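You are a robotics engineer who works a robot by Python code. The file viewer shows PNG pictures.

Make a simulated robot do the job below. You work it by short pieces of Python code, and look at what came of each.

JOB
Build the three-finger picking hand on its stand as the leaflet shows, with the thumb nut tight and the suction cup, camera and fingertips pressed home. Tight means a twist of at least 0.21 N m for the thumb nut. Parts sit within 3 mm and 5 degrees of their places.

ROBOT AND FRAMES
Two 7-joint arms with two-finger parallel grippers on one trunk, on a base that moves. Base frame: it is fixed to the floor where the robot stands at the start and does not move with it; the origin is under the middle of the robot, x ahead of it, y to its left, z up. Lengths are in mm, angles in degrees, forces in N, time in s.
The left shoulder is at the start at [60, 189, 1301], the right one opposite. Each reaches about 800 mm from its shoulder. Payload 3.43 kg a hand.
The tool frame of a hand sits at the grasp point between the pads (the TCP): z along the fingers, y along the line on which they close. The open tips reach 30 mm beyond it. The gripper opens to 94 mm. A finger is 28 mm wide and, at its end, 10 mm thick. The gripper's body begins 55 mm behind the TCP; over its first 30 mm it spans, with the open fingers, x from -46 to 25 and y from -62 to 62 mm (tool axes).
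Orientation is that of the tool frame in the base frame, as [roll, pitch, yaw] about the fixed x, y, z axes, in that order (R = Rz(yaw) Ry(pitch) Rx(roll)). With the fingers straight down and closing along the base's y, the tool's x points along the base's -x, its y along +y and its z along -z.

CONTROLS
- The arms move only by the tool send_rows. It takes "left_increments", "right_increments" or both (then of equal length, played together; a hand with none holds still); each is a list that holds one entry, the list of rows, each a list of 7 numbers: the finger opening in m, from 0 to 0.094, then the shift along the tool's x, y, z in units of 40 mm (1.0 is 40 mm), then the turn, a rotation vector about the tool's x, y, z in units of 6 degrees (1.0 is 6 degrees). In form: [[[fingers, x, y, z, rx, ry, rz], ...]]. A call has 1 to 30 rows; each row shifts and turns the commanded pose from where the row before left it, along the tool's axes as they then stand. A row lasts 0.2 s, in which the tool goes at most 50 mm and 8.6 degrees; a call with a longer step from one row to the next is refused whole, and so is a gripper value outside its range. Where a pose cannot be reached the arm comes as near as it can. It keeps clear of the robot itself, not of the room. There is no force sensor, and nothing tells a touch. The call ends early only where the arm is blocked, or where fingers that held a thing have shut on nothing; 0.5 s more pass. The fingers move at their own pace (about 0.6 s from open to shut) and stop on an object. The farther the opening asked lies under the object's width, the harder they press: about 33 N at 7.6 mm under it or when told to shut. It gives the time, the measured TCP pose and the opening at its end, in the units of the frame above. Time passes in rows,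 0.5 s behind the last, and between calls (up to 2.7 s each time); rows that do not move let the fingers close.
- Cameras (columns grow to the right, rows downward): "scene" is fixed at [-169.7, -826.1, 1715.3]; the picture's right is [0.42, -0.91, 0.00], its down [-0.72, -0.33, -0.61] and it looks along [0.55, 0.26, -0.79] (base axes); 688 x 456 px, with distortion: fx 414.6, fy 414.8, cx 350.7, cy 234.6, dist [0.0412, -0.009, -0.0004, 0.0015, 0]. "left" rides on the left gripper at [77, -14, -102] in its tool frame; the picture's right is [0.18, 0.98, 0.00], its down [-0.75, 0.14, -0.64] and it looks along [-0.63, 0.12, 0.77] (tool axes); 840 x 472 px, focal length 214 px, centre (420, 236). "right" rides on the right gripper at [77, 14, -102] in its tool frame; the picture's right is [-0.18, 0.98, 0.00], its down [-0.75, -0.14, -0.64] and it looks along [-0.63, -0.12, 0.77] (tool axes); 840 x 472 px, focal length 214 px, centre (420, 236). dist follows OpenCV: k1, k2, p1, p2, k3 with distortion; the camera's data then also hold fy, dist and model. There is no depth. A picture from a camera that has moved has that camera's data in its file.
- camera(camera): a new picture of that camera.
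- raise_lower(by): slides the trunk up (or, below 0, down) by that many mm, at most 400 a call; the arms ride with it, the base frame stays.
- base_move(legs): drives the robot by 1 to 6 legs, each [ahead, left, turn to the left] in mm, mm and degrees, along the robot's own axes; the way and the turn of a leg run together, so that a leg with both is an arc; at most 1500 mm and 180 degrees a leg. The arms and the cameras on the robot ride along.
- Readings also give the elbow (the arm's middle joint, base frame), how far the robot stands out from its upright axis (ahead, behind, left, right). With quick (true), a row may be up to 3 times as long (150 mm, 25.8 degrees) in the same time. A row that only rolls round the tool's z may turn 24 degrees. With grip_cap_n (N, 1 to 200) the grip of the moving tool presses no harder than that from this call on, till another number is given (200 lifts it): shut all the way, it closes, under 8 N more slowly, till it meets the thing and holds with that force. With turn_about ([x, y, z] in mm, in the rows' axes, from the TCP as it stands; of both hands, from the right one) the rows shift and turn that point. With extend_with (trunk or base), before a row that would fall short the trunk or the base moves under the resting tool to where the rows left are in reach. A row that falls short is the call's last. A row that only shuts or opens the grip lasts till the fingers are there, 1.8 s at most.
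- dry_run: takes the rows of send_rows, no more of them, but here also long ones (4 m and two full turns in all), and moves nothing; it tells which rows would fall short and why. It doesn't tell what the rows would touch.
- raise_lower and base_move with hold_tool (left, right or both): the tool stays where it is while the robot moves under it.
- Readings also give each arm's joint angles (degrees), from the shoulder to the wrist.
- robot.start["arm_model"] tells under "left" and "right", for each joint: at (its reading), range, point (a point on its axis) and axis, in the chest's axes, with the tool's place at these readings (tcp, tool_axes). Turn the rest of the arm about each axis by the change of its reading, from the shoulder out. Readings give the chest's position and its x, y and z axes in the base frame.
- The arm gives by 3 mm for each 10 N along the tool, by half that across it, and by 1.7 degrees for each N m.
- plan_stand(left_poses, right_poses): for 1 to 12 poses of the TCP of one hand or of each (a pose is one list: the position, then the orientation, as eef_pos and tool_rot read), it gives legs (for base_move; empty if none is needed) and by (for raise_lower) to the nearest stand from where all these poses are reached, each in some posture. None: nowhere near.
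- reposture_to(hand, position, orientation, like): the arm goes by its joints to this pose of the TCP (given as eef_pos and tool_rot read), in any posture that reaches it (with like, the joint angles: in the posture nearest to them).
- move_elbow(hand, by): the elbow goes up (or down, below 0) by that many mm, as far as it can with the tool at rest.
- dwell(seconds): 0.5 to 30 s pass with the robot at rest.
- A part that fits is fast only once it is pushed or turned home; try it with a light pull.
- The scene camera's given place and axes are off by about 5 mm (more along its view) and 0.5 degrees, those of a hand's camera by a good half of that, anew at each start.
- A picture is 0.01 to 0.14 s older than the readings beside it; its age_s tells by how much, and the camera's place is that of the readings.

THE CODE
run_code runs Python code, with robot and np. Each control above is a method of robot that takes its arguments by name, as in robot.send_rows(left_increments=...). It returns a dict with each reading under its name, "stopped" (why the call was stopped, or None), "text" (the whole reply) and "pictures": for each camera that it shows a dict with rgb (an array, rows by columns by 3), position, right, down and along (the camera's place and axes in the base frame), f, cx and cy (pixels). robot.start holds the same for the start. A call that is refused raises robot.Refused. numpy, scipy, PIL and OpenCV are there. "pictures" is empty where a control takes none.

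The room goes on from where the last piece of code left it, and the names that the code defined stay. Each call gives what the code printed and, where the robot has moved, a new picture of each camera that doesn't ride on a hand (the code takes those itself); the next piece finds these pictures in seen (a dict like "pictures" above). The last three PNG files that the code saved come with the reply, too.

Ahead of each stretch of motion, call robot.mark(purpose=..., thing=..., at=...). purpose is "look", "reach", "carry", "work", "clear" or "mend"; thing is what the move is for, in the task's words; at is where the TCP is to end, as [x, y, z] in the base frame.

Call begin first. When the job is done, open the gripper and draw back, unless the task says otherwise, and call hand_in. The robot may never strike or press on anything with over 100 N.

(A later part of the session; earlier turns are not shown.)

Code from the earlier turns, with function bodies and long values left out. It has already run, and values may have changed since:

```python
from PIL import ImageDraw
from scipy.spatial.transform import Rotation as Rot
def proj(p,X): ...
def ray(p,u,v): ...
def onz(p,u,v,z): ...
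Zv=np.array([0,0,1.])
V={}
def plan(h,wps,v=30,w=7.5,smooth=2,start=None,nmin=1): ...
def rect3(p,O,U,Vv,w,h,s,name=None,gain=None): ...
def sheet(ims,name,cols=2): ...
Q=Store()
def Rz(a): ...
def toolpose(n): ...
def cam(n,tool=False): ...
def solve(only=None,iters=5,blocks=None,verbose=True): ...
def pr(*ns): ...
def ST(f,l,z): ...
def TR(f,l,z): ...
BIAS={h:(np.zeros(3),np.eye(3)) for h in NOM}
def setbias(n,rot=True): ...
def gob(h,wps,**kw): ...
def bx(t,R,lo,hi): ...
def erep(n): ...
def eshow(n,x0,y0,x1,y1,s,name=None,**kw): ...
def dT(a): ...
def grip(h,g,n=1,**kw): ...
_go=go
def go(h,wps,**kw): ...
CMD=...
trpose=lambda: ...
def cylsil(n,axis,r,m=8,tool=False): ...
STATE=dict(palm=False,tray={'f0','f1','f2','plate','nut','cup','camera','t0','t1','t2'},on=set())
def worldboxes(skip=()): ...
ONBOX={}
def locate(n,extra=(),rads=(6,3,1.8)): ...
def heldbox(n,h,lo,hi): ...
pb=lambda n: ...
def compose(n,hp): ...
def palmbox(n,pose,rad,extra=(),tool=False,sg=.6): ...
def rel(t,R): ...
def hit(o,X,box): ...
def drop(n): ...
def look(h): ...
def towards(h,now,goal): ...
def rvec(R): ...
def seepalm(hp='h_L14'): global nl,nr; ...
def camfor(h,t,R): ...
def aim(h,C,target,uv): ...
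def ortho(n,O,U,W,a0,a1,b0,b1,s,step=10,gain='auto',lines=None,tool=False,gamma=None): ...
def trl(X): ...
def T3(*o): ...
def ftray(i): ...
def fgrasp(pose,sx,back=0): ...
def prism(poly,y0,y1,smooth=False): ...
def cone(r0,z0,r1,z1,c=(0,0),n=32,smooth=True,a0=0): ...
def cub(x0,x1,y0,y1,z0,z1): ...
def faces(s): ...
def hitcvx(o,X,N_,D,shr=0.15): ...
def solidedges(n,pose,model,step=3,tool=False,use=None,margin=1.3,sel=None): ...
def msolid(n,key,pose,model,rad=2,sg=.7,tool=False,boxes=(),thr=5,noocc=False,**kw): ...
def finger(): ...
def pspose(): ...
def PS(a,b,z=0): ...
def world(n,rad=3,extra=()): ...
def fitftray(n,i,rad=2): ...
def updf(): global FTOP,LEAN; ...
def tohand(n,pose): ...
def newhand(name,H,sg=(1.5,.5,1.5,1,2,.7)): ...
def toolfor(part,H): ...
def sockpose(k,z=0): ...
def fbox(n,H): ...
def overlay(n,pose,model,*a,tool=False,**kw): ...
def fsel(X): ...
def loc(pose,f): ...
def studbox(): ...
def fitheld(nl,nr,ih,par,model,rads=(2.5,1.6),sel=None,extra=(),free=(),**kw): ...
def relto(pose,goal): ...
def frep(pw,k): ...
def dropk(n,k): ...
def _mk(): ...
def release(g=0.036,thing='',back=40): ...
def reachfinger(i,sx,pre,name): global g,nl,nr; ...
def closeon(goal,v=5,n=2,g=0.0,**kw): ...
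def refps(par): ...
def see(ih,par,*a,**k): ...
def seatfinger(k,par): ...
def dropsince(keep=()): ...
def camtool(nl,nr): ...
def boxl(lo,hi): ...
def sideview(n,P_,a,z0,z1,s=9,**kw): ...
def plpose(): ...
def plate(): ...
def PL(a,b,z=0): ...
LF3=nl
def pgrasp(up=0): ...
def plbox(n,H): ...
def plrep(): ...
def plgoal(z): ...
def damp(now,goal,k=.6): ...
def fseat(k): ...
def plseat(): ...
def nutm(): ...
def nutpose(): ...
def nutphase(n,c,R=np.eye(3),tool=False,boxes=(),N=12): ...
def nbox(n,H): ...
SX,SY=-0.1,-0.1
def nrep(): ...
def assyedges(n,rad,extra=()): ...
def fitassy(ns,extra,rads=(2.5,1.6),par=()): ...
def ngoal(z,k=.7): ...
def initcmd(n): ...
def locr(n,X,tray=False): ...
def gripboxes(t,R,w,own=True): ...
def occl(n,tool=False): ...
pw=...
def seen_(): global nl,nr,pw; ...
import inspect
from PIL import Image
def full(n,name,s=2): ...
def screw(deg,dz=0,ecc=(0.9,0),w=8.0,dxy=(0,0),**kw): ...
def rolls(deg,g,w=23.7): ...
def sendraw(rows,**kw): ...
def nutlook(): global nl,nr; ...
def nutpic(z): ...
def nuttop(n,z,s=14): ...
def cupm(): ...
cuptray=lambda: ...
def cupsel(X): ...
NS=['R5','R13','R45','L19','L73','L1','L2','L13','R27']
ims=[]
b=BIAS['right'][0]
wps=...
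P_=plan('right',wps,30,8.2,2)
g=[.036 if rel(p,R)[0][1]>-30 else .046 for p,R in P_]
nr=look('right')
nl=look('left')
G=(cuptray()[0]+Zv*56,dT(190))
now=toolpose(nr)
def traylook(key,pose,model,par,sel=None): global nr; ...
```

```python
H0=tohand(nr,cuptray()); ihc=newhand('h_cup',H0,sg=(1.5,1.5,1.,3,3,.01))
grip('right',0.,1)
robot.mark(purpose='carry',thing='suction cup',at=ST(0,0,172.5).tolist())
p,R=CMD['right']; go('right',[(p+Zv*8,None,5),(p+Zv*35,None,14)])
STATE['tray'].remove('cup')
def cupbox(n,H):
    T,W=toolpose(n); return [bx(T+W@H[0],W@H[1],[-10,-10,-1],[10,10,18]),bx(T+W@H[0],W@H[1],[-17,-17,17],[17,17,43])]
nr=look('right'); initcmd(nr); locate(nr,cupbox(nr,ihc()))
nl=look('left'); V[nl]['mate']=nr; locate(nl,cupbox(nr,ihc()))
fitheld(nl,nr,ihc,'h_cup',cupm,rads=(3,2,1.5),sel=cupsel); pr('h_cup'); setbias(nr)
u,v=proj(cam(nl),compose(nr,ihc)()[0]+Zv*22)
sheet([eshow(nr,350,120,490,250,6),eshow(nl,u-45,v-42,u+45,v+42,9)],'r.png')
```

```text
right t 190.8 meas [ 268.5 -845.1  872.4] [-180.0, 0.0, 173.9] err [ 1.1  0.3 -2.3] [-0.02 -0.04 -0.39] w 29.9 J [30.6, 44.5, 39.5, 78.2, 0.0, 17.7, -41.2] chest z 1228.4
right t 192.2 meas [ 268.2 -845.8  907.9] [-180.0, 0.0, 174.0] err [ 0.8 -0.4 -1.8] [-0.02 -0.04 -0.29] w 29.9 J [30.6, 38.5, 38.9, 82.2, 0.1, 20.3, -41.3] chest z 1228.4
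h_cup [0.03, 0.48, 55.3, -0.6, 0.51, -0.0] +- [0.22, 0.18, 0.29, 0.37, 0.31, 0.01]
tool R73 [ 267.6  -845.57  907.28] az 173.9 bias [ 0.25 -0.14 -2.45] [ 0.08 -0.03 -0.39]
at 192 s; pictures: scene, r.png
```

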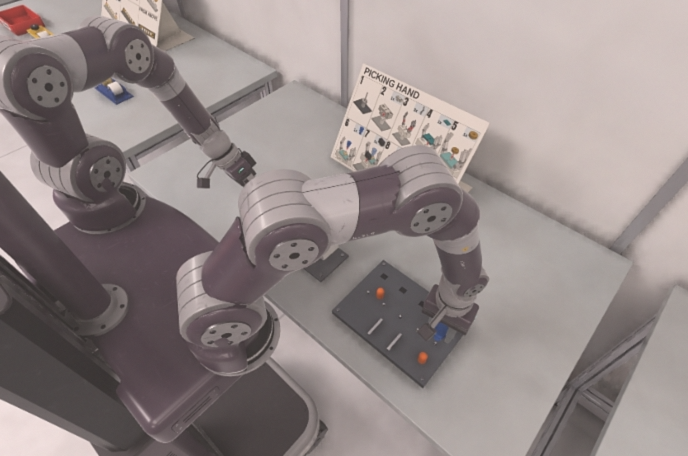

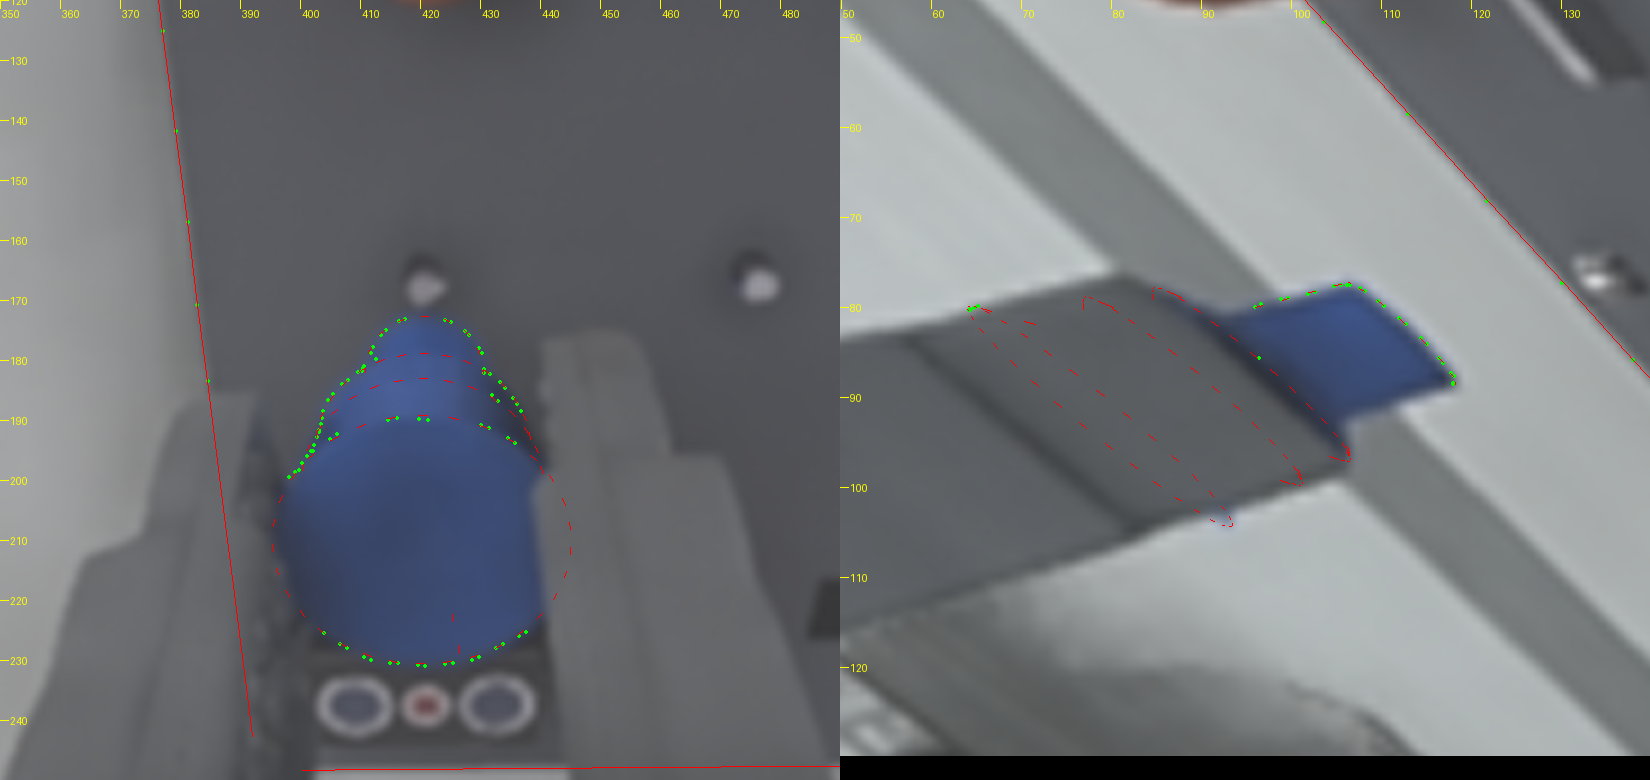

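```python
BIAS['right']=(np.array([.9,-.8,-1.3]),Rz(-.25))
T_,W_=toolfor((ST(0,0,139),dT(195)@ihc()[1]),ihc())
wps=[(TR(-4,-40,165),dT(191),35),(ST(0,-95,268),dT(194),40),(ST(0,-8,270),dT(195),32),(T_*[1,1,0]+Zv*(Q['zt']+250),W_,25),(T_,W_,18)]
robot.mark(purpose='carry',thing='suction cup',at=ST(0,0,172).tolist())
gob('right',wps)
def see2(ih,par,model,boxfn,sel=None,rads=(2.5,1.6),fit=True,**kw):
    global nl,nr,pw
    nr=look('right'); nl=look('left'); V[nl]['mate']=nr; initcmd(nr); X=boxfn(nr,ih())
    locate(nl,X); assyedges(nl,1.8,X); solve(only=['v_'+nl],iters=2,verbose=False); locr(nr,X)
    if fit: fitheld(nl,nr,ih,par,model,sel=sel,rads=rads,**kw)
    pw=compose(nr,ih); setbias(nr); pr(par); erep(nr); erep(nl)
    t,R=rel(*pw()); print('part',t,'tilt',np.degrees(R[:2,2]))
see2(ihc,'h_cup',cupm,cupbox,cupsel)
def pics(P_,z0,z1,a=35,s=9):
    u,v=proj(cam(nl),pw()[0]+Zv*10)
    sheet([sideview(nl,P_,a,z0,z1,s=s),eshow(nr,360,120,480,240,5),eshow(nl,u-40,v-40,u+40,v+40,7)],'sv.png',3)
pics(ST(0,0,0),100,180)
```

```text
right t 196.7 meas [ 380.8 -471.9  994.4] [180.0, 0.2, 179.0] err [ 1.8 -0.3 -2.4] [-0.   -0.2  -0.38] w 29.9 J [-29.7, 25.6, 35.1, 90.4, -0.1, 28.5, 14.2] chest z 1230.5
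tool R74 [ 379.19 -472.06  994.59] az 179.05 bias [ 0.23 -0.5  -2.22] [ 0.07 -0.29 -0.33]
h_cup [-0.59, 0.48, 55.94, -0.65, 0.08, -0.0] +- [0.09, 0.12, 0.11, 0.24, 0.16, 0.01]
R74 {'stand': (26, 0.16), 'pbox': (36, 0.54), 'lbox': (21, 0.32), 'palm': (14, 0.24), 'fsA': (81, 0.45), 'fsB': (185, 0.52), 'fsC': (149, 0.49), 'held': (108, 0.36)}
L78 {'stand': (54, 0.18), 'tray': (19, 0.22), 'pbox': (44, 0.44), 'lbox': (21, 0.33), 'palm': (14, 0.22), 'fsA': (69, 0.31), 'fsB': (185, 0.43), 'fsC': (171, 0.42), 'held': (117, 0.43)}
part [  0.12   0.41 137.44] tilt [-0.01 -0.7 ]
at 197 s; pictures: scene, sv.png
```

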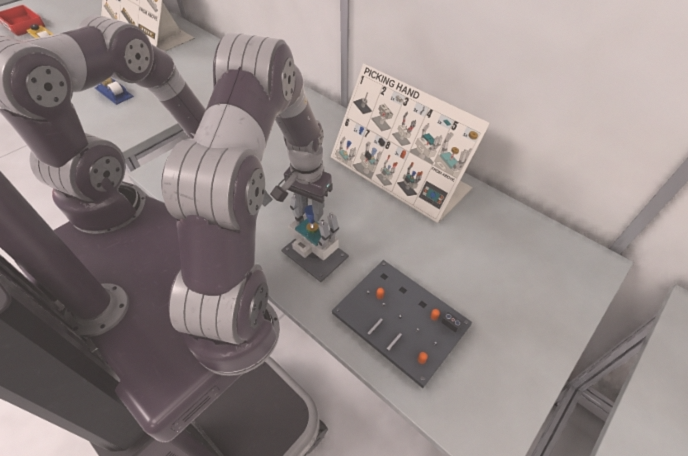

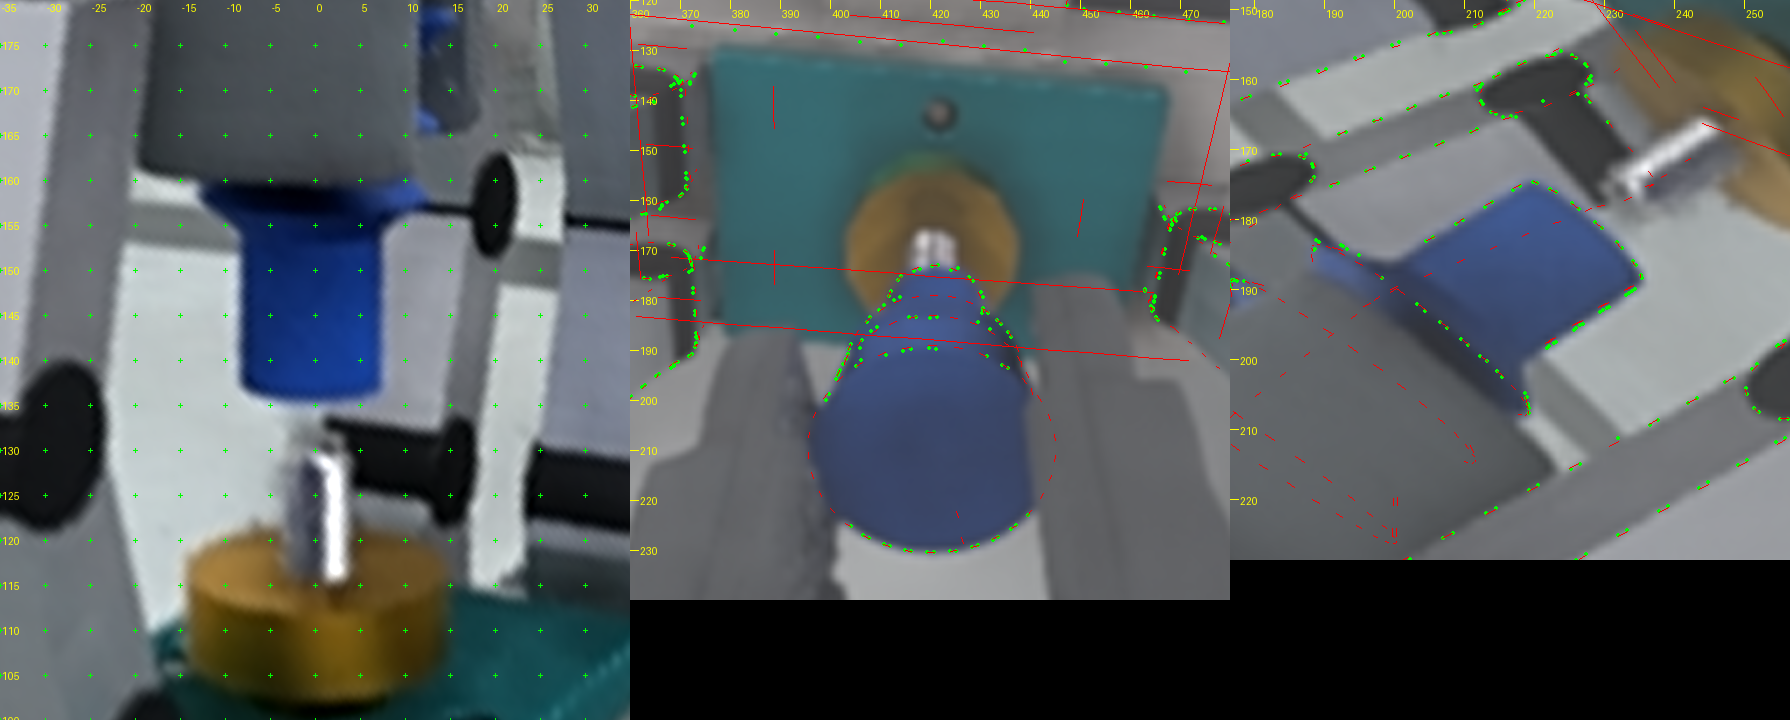

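```python
def upright(R):
    a=np.cross(R[:,2],Zv); return Rot.from_rotvec(a).as_matrix()@R
def pgoal(P_,k=.7,R=None):
    now=pw(); return towards('right',now,damp(now,(P_,upright(now[1]) if R is None else R),k))
print(SX,SY)
go('right',[pgoal(ST(SX,SY,130.5),.8)],v=3)
see2(ihc,'h_cup',cupm,cupbox,cupsel); pics(ST(0,0,0),100,180)
```

```text
-0.1 -0.1
right t 197.8 meas [ 380.4 -470.8  988.5] [-179.7, -0.4, 178.9] err [ 1.6  0.6 -1.4] [ 0.24  0.24 -0.48] w 29.9 J [-29.7, 27.0, 35.1, 89.5, -0.3, 28.7, 14.4] chest z 1230.5
tool R75 [ 379.88 -471.98  987.83] az 179.02 bias [ 1.04 -0.62 -2.03] [ 0.32  0.15 -0.35]
h_cup [-0.6, 0.55, 56.01, -0.75, 0.17, -0.0] +- [0.06, 0.1, 0.05, 0.19, 0.12, 0.01]
R75 {'stand': (26, 0.18), 'pbox': (36, 0.56), 'lbox': (20, 0.37), 'palm': (14, 0.21), 'fsA': (81, 0.41), 'fsB': (187, 0.54), 'fsC': (136, 0.5), 'held': (98, 0.39)}
L79 {'stand': (54, 0.17), 'tray': (19, 0.22), 'pbox': (45, 0.42), 'lbox': (20, 0.31), 'palm': (14, 0.21), 'fsA': (62, 0.35), 'fsB': (195, 0.43), 'fsC': (173, 0.39), 'held': (116, 0.38)}
part [  0.27   0.31 130.61] tilt [ 0.61 -0.33]
at 198 s; pictures: scene, sv.png
```

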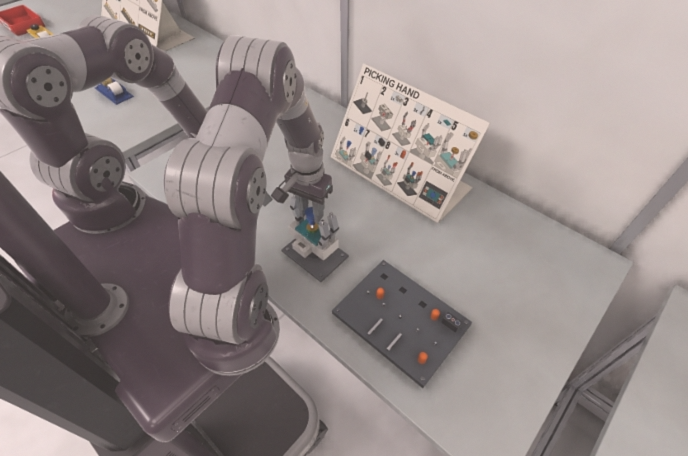

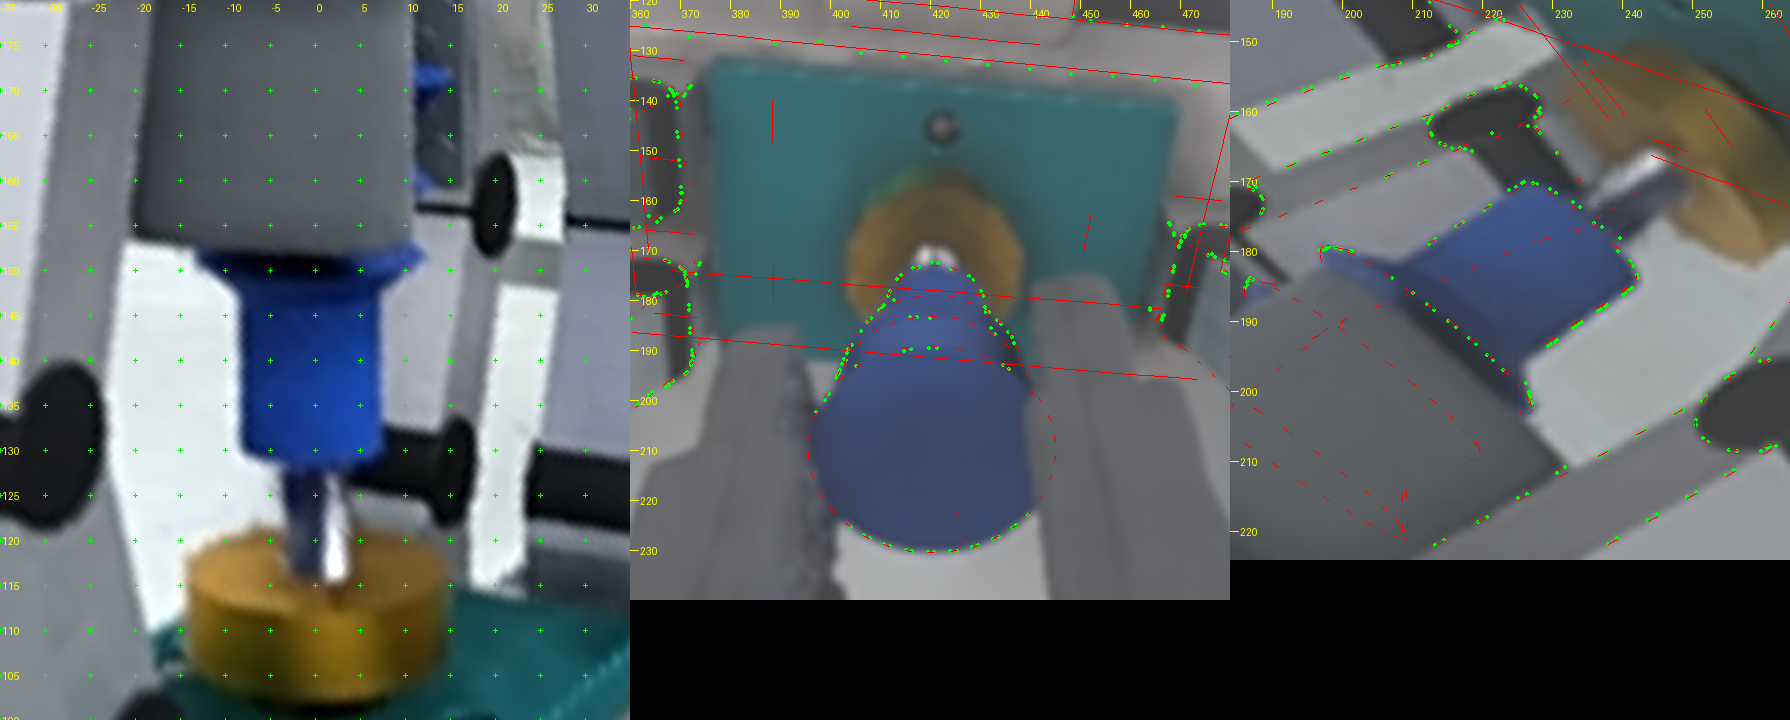

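```python
go('right',[pgoal(ST(SX,SY,124.5),.7)],v=2)
see2(ihc,'h_cup',cupm,cupbox,cupsel); pics(ST(0,0,0),100,180)
```

```text
right t 199.0 meas [ 379.7 -472.5  981.2] [-179.4, 0.1, 179.0] err [ 1.5 -1.3 -2.5] [ 0.28  0.09 -0.38] w 29.9 J [-29.9, 27.4, 35.7, 89.5, -1.2, 27.3, 15.4] chest z 1230.5
tool R76 [ 378.99 -472.28  982.1 ] az 179.03 bias [ 0.83 -1.06 -1.64] [ 0.37 -0.02 -0.35]
h_cup [-0.6, 0.61, 56.05, -0.87, 0.22, -0.0] +- [0.05, 0.08, 0.04, 0.17, 0.11, 0.01]
R76 {'stand': (26, 0.15), 'pbox': (37, 0.56), 'lbox': (21, 0.36), 'palm': (14, 0.19), 'fsA': (75, 0.46), 'fsB': (186, 0.51), 'fsC': (129, 0.49), 'held': (100, 0.34)}
L80 {'stand': (54, 0.16), 'tray': (19, 0.21), 'pbox': (44, 0.4), 'lbox': (21, 0.36), 'palm': (14, 0.23), 'fsA': (53, 0.37), 'fsB': (196, 0.42), 'fsC': (171, 0.44), 'held': (91, 0.39)}
part [  0.04  -0.3  124.84] tilt [ 0.11 -0.29]
at 199 s; pictures: scene, sv.png
```

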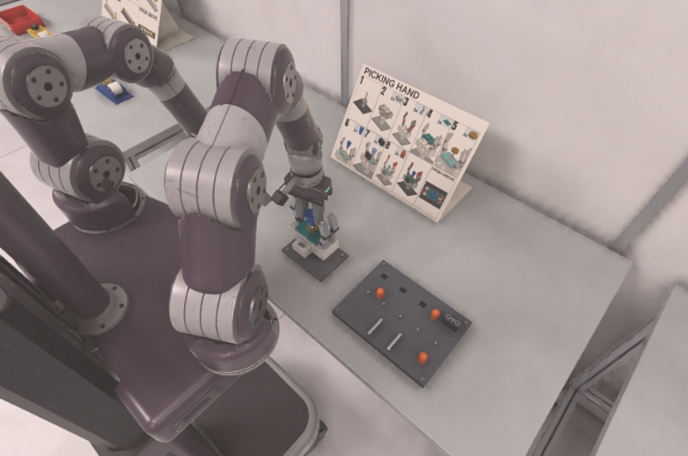

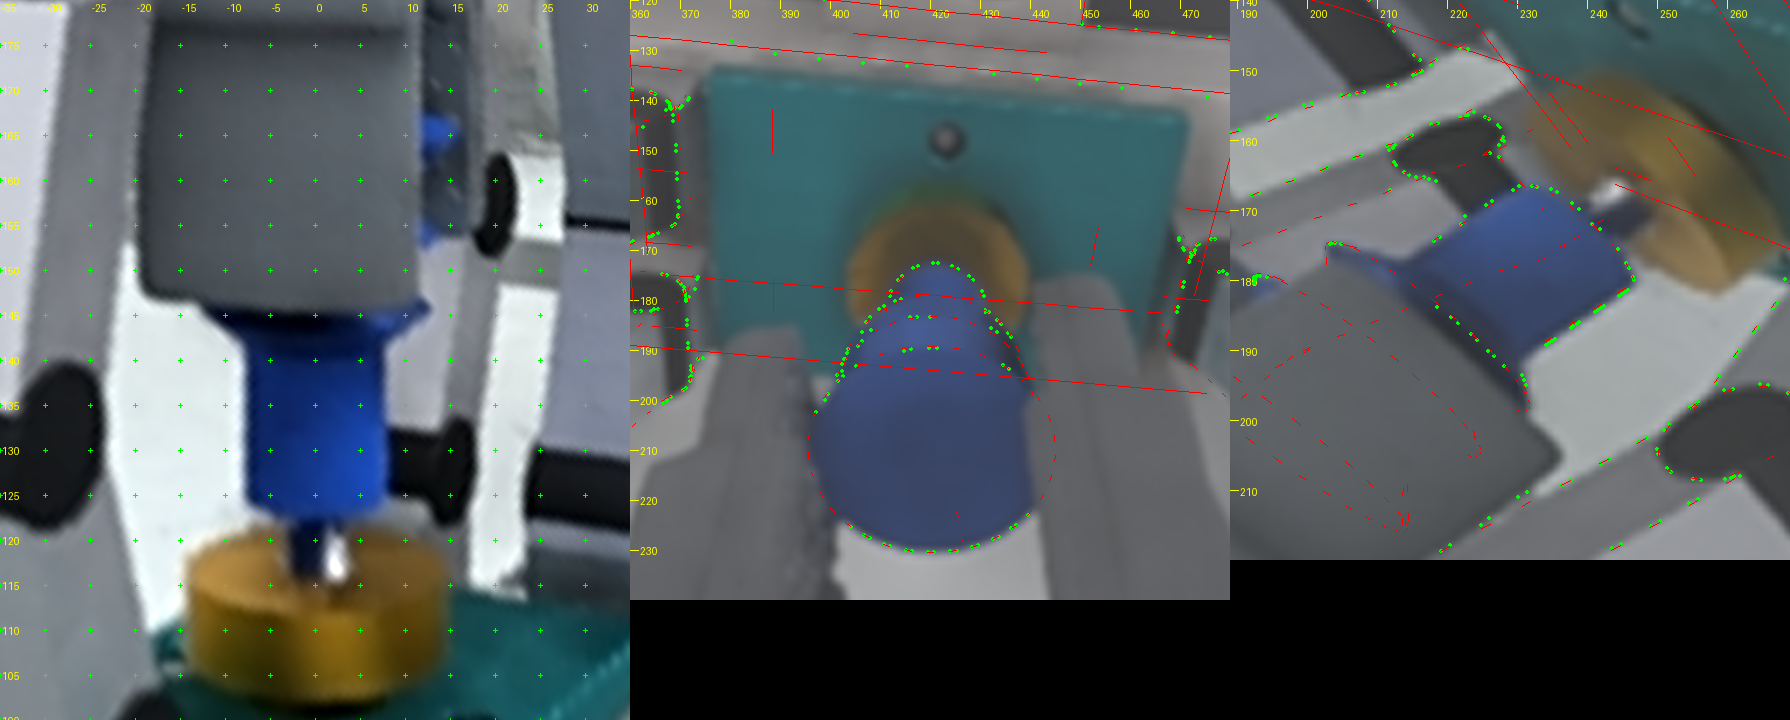

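```python
HC=[0]
def refresh(ih,sg=(1,1,4,2,2,.01)):
    HC[0]+=1; par='hh%d'%HC[0]; return newhand(par,ih(),sg=sg),par
robot.mark(purpose='work',thing='suction cup',at=ST(0,0,172.5).tolist())
go('right',[pgoal(ST(SX,SY,114.5),.4)],v=2.5)
ihc2,par=refresh(ihc); see2(ihc2,par,cupm,cupbox,cupsel,rads=(3.5,2.5,1.6)); pics(ST(0,0,0),100,180)
```

```text
right t 200.4 meas [ 379.9 -471.8  979.2] [-179.0, 0.4, 179.0] err [ 1.8 -0.8  5.8] [-0.   -0.19 -0.38] w 29.9 J [-30.2, 28.1, 35.7, 89.0, -2.2, 27.1, 16.6] chest z 1228.8
tool R77 [ 378.48 -471.54  980.03] az 179.02 bias [ 0.37 -0.54  6.63] [ 0.05 -0.29 -0.36]
hh1 [-0.54, 1.1, 56.33, -0.25, 0.41, -0.0] +- [0.11, 0.17, 0.14, 0.33, 0.21, 0.01]
R77 {'stand': (26, 0.18), 'pbox': (37, 0.61), 'lbox': (21, 0.47), 'palm': (14, 0.25), 'fsA': (74, 0.51), 'fsB': (185, 0.45), 'fsC': (123, 0.45), 'held': (100, 0.53)}
L81 {'stand': (54, 0.17), 'tray': (19, 0.19), 'pbox': (45, 0.44), 'lbox': (21, 0.42), 'palm': (14, 0.19), 'fsA': (42, 0.25), 'fsB': (198, 0.47), 'fsC': (173, 0.39), 'held': (88, 0.36)}
part [ -0.45   0.39 122.49] tilt [ 0.17 -0.08]
at 200 s; pictures: scene, sv.png
```

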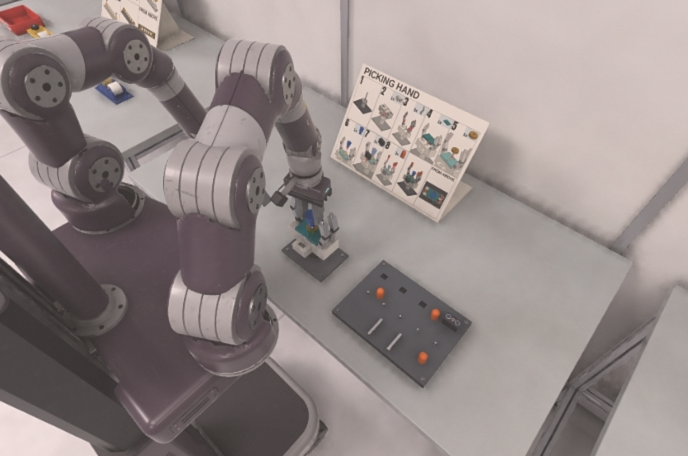

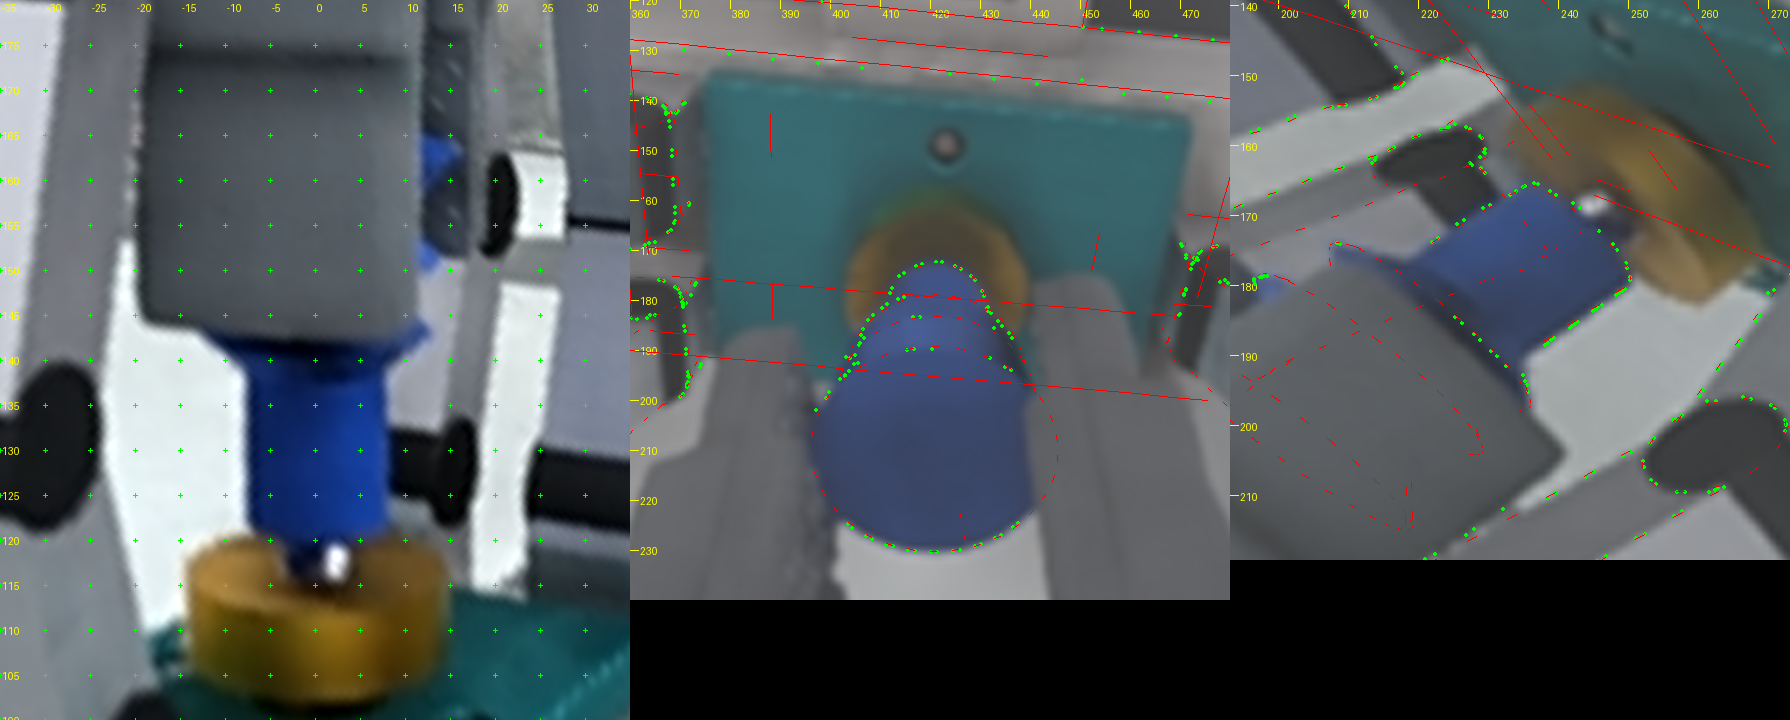

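```python
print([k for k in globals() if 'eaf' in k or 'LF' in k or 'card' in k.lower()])
S0c=cam('S0')
ims=[]
for n in V:
    if n[0] in 'LR' and int(n[1:])<=14:
        a=np.clip(cam(n)['rgb'],0,255).astype(np.uint8); im=Image.fromarray(a).resize((336,189)); ImageDraw.Draw(im).text((5,5),n,fill=(255,0,0)); ims.append(im)
sheet(ims,'all.png',5)
```

```text
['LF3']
at 200 s; pictures: all.png
```

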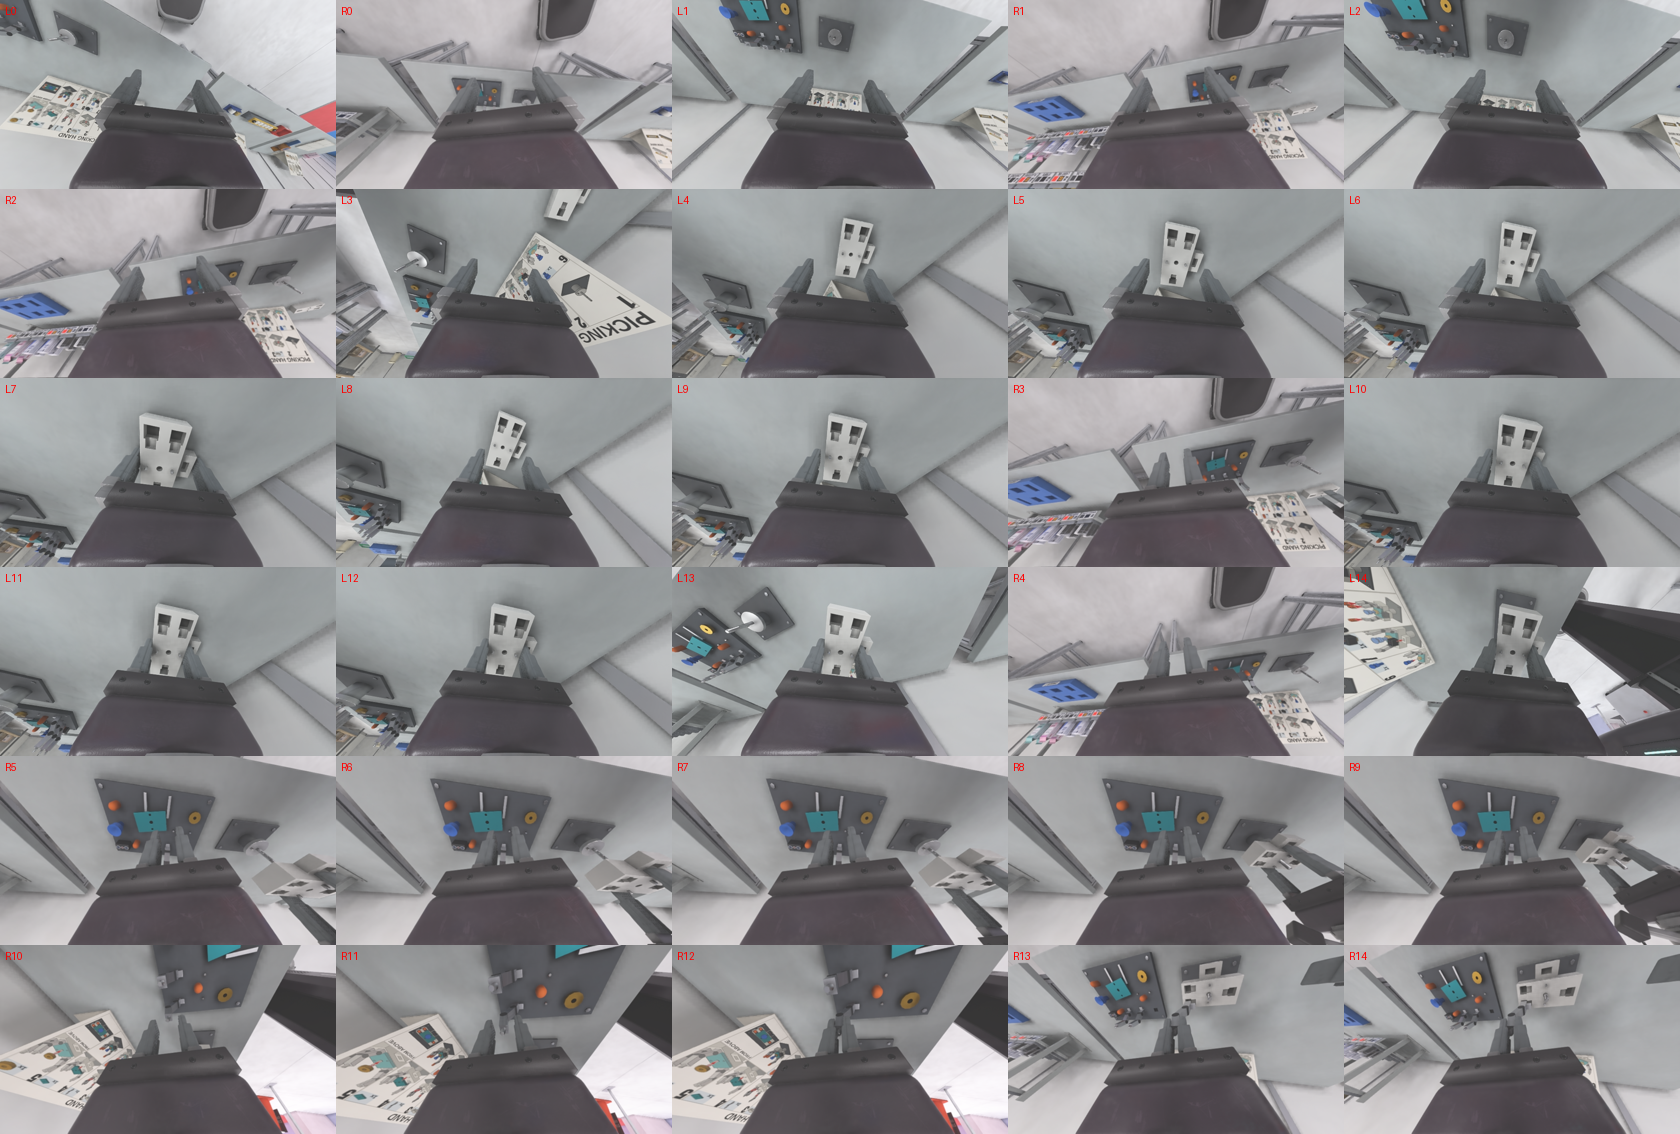

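```python
print(LF3)
L_=np.array(LF3 if not isinstance(LF3,dict) else list(LF3.values()),float)
print([np.linalg.norm(L_[i]-L_[(i+1)%len(L_)]) for i in range(len(L_))]); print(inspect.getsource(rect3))
```

```text
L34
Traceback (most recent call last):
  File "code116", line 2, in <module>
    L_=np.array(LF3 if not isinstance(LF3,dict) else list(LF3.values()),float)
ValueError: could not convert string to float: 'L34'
at 200 s; pictures: none, as the robot has not moved
```

```python
BLc=onz(S0c,332,157,Q['zt'][0] if np.ndim(Q['zt']) else Q['zt']); BRc=onz(S0c,437,222,Q['zt'][0] if np.ndim(Q['zt']) else Q['zt'])
Ul=(BRc-BLc); Wl=np.linalg.norm(Ul); Ul/=Wl
d=ray(S0c,363,64); o=S0c['position']; TLc=o+d*((BLc-o)@Ul)/(d@Ul); Vl=TLc-BLc; Hl=np.linalg.norm(Vl); Vl/=Hl; print(Wl,Hl,Vl)
sc=[]
for n in V:
    try: c=cam(n)
    except: continue
    for nm,a in (('7',.3),('9',.7)):
        X=BLc+Ul*Wl*a+Vl*Hl*.22
        if (X-c['position'])@c['along']<20: continue
        u,v=proj(c,X)
        if not(5<u<835 and 5<v<467): continue
        if any(hit(c['position'],X[None],b)[0] for b in occl(n)): continue
        J=np.array([proj(c,X+Ul)-proj(c,X),proj(c,X+Vl)-proj(c,X)]); sc.append((round(float(np.linalg.svd(J)[1][1]),2),n,nm))
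print(sorted(sc)[::-1][:30])
best=[]
for s_,n,nm in sorted(sc)[::-1]:
    if n not in best and all(np.linalg.norm(cam(n)['position']-cam(m)['position'])>25 for m in best): best.append(n)
print(best[:4])
sheet([ortho(n,BLc,Ul,Vl,0,Wl,0,Hl*.48,4.5,step=500) for n in best[:4]],'leaf.png',1)
```

```text
413.893497341511 298.66873464466823 [ 0.46 -0.13  0.88]
[(1.13, 'R61', '7'), (1.1, 'R34', '9'), (1.02, 'R32', '9'), (1.01, 'R33', '9'), (1.0, 'R31', '9'), (0.99, 'L18', '7'), (0.98, 'R30', '9'), (0.96, 'L17', '7'), (0.92, 'R65', '9'), (0.83, 'L16', '7'), (0.81, 'R58', '9'), (0.81, 'L15', '7'), (0.79, 'R64', '9'), (0.78, 'L14', '7'), (0.75, 'R56', '9'), (0.71, 'R61', '9'), (0.57, 'R12', '9'), (0.57, 'R11', '9'), (0.54, 'L3', '7'), (0.53, 'R10', '9'), (0.51, 'R72', '7'), (0.48, 'R71', '7'), (0.47, 'R73', '7'), (0.38, 'L0', '9'), (0.36, 'R3', '9'), (0.36, 'R3', '7'), (0.36, 'L1', '9'), (0.35, 'L1', '7'), (0.32, 'R4', '9'), (0.32, 'R4', '7')]
['R61', 'R34', 'R32', 'L18']
at 200 s; pictures: none, as the robot has not moved
```

```python
sheet([ortho(n,BLc,Ul,Vl,0,Wl,0,Hl*.48,4,step=500) for n in ('R61','L18')],'leaf1.png',1)
sheet([ortho(n,BLc,Ul,Vl,0,Wl,0,Hl*.48,4,step=500) for n in ('R32','R58')],'leaf2.png',1)
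```

```text
at 200 s; pictures: leaf1.png, leaf2.png
```

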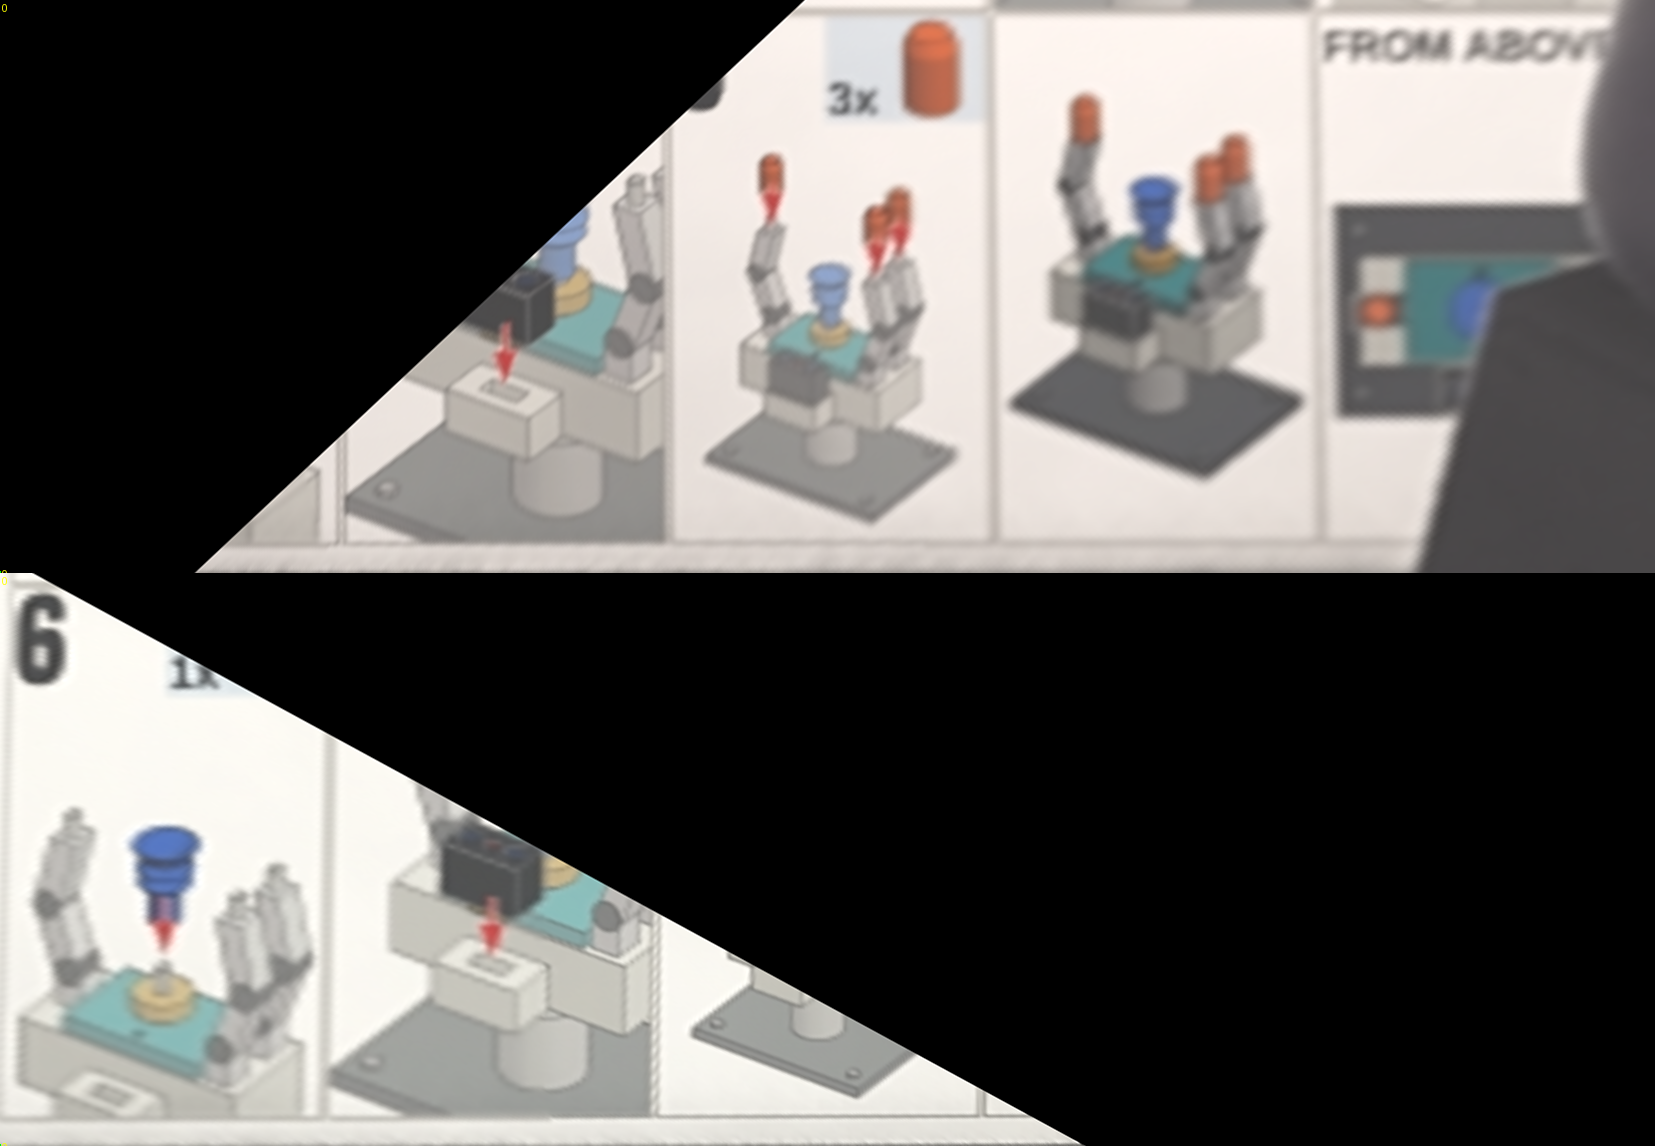

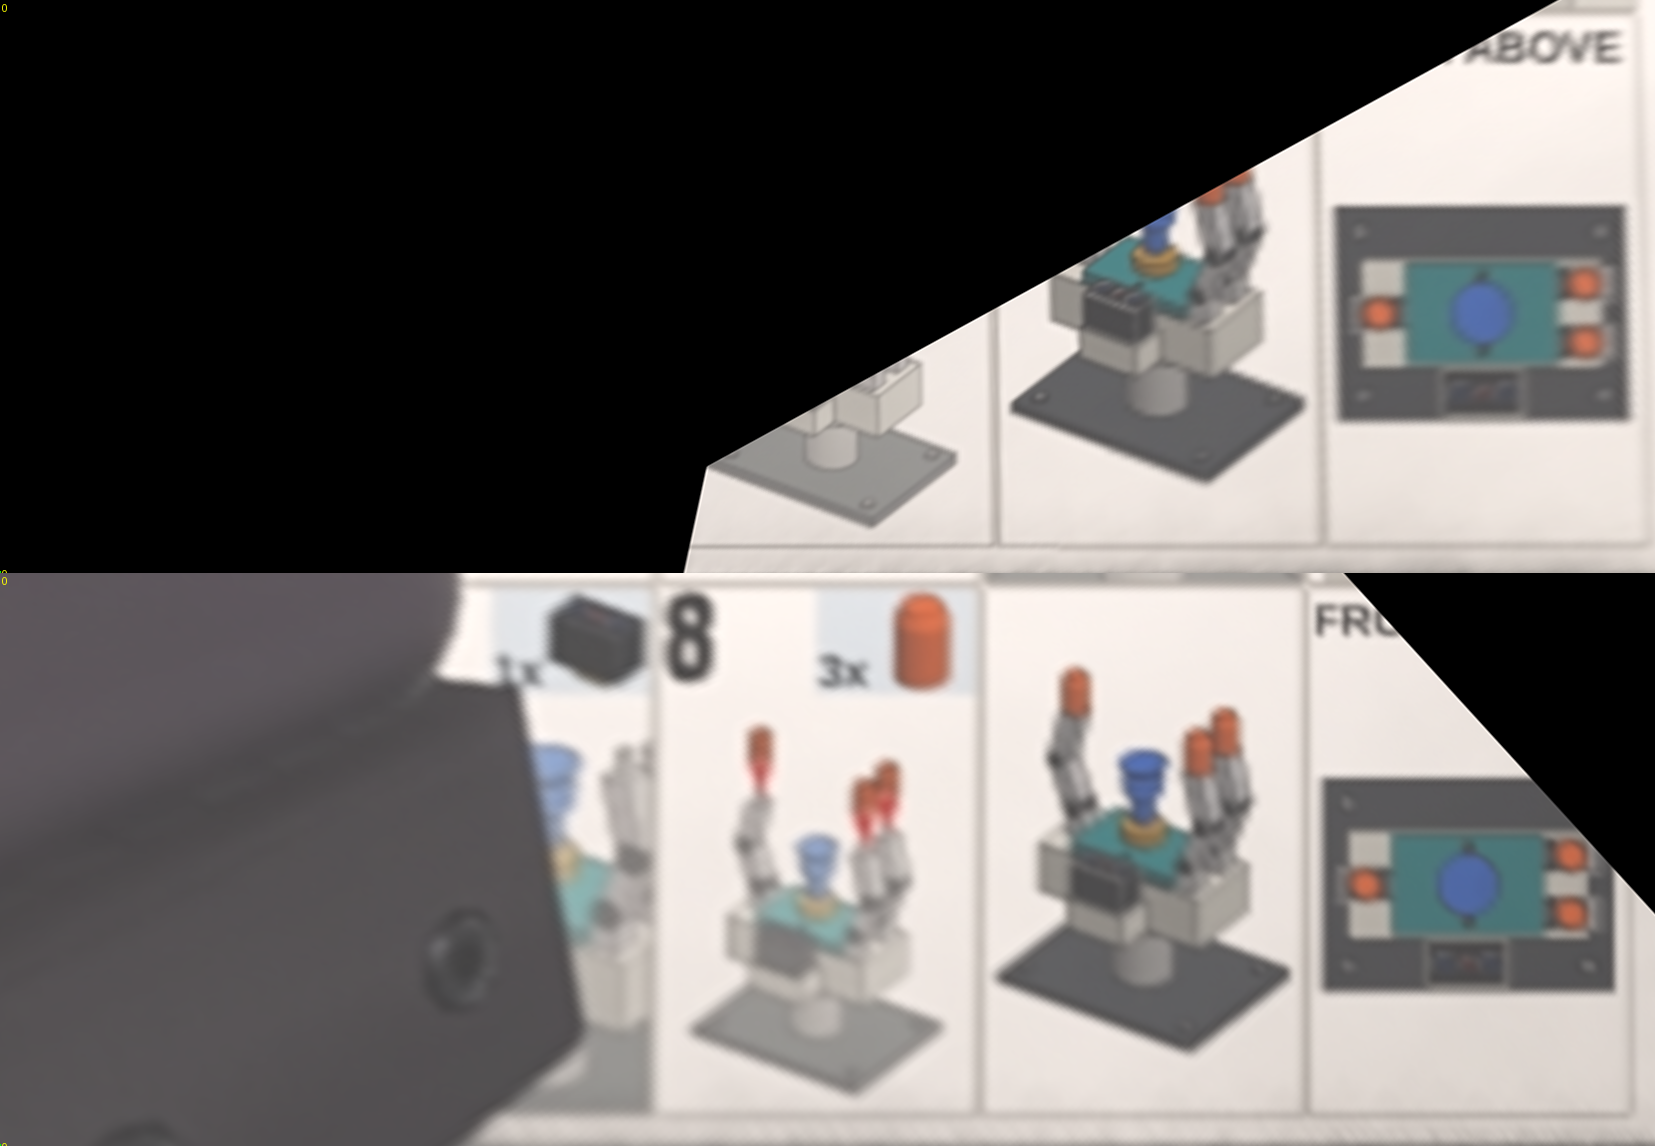

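```python
h48=Hl*.48
a=ortho('R61',BLc,Ul,Vl,125,165,h48-85,h48-45,18,step=5)
b=ortho('R61',BLc,Ul,Vl,262,322,h48-80,h48-20,14,step=5)
c_=ortho('L18',BLc,Ul,Vl,20,65,h48-120,h48-58,13,step=5)
sheet([a,b],'leaf1.png',2); c_.save('leaf2.png')
```

```text
at 200 s; pictures: leaf1.png, leaf2.png
```

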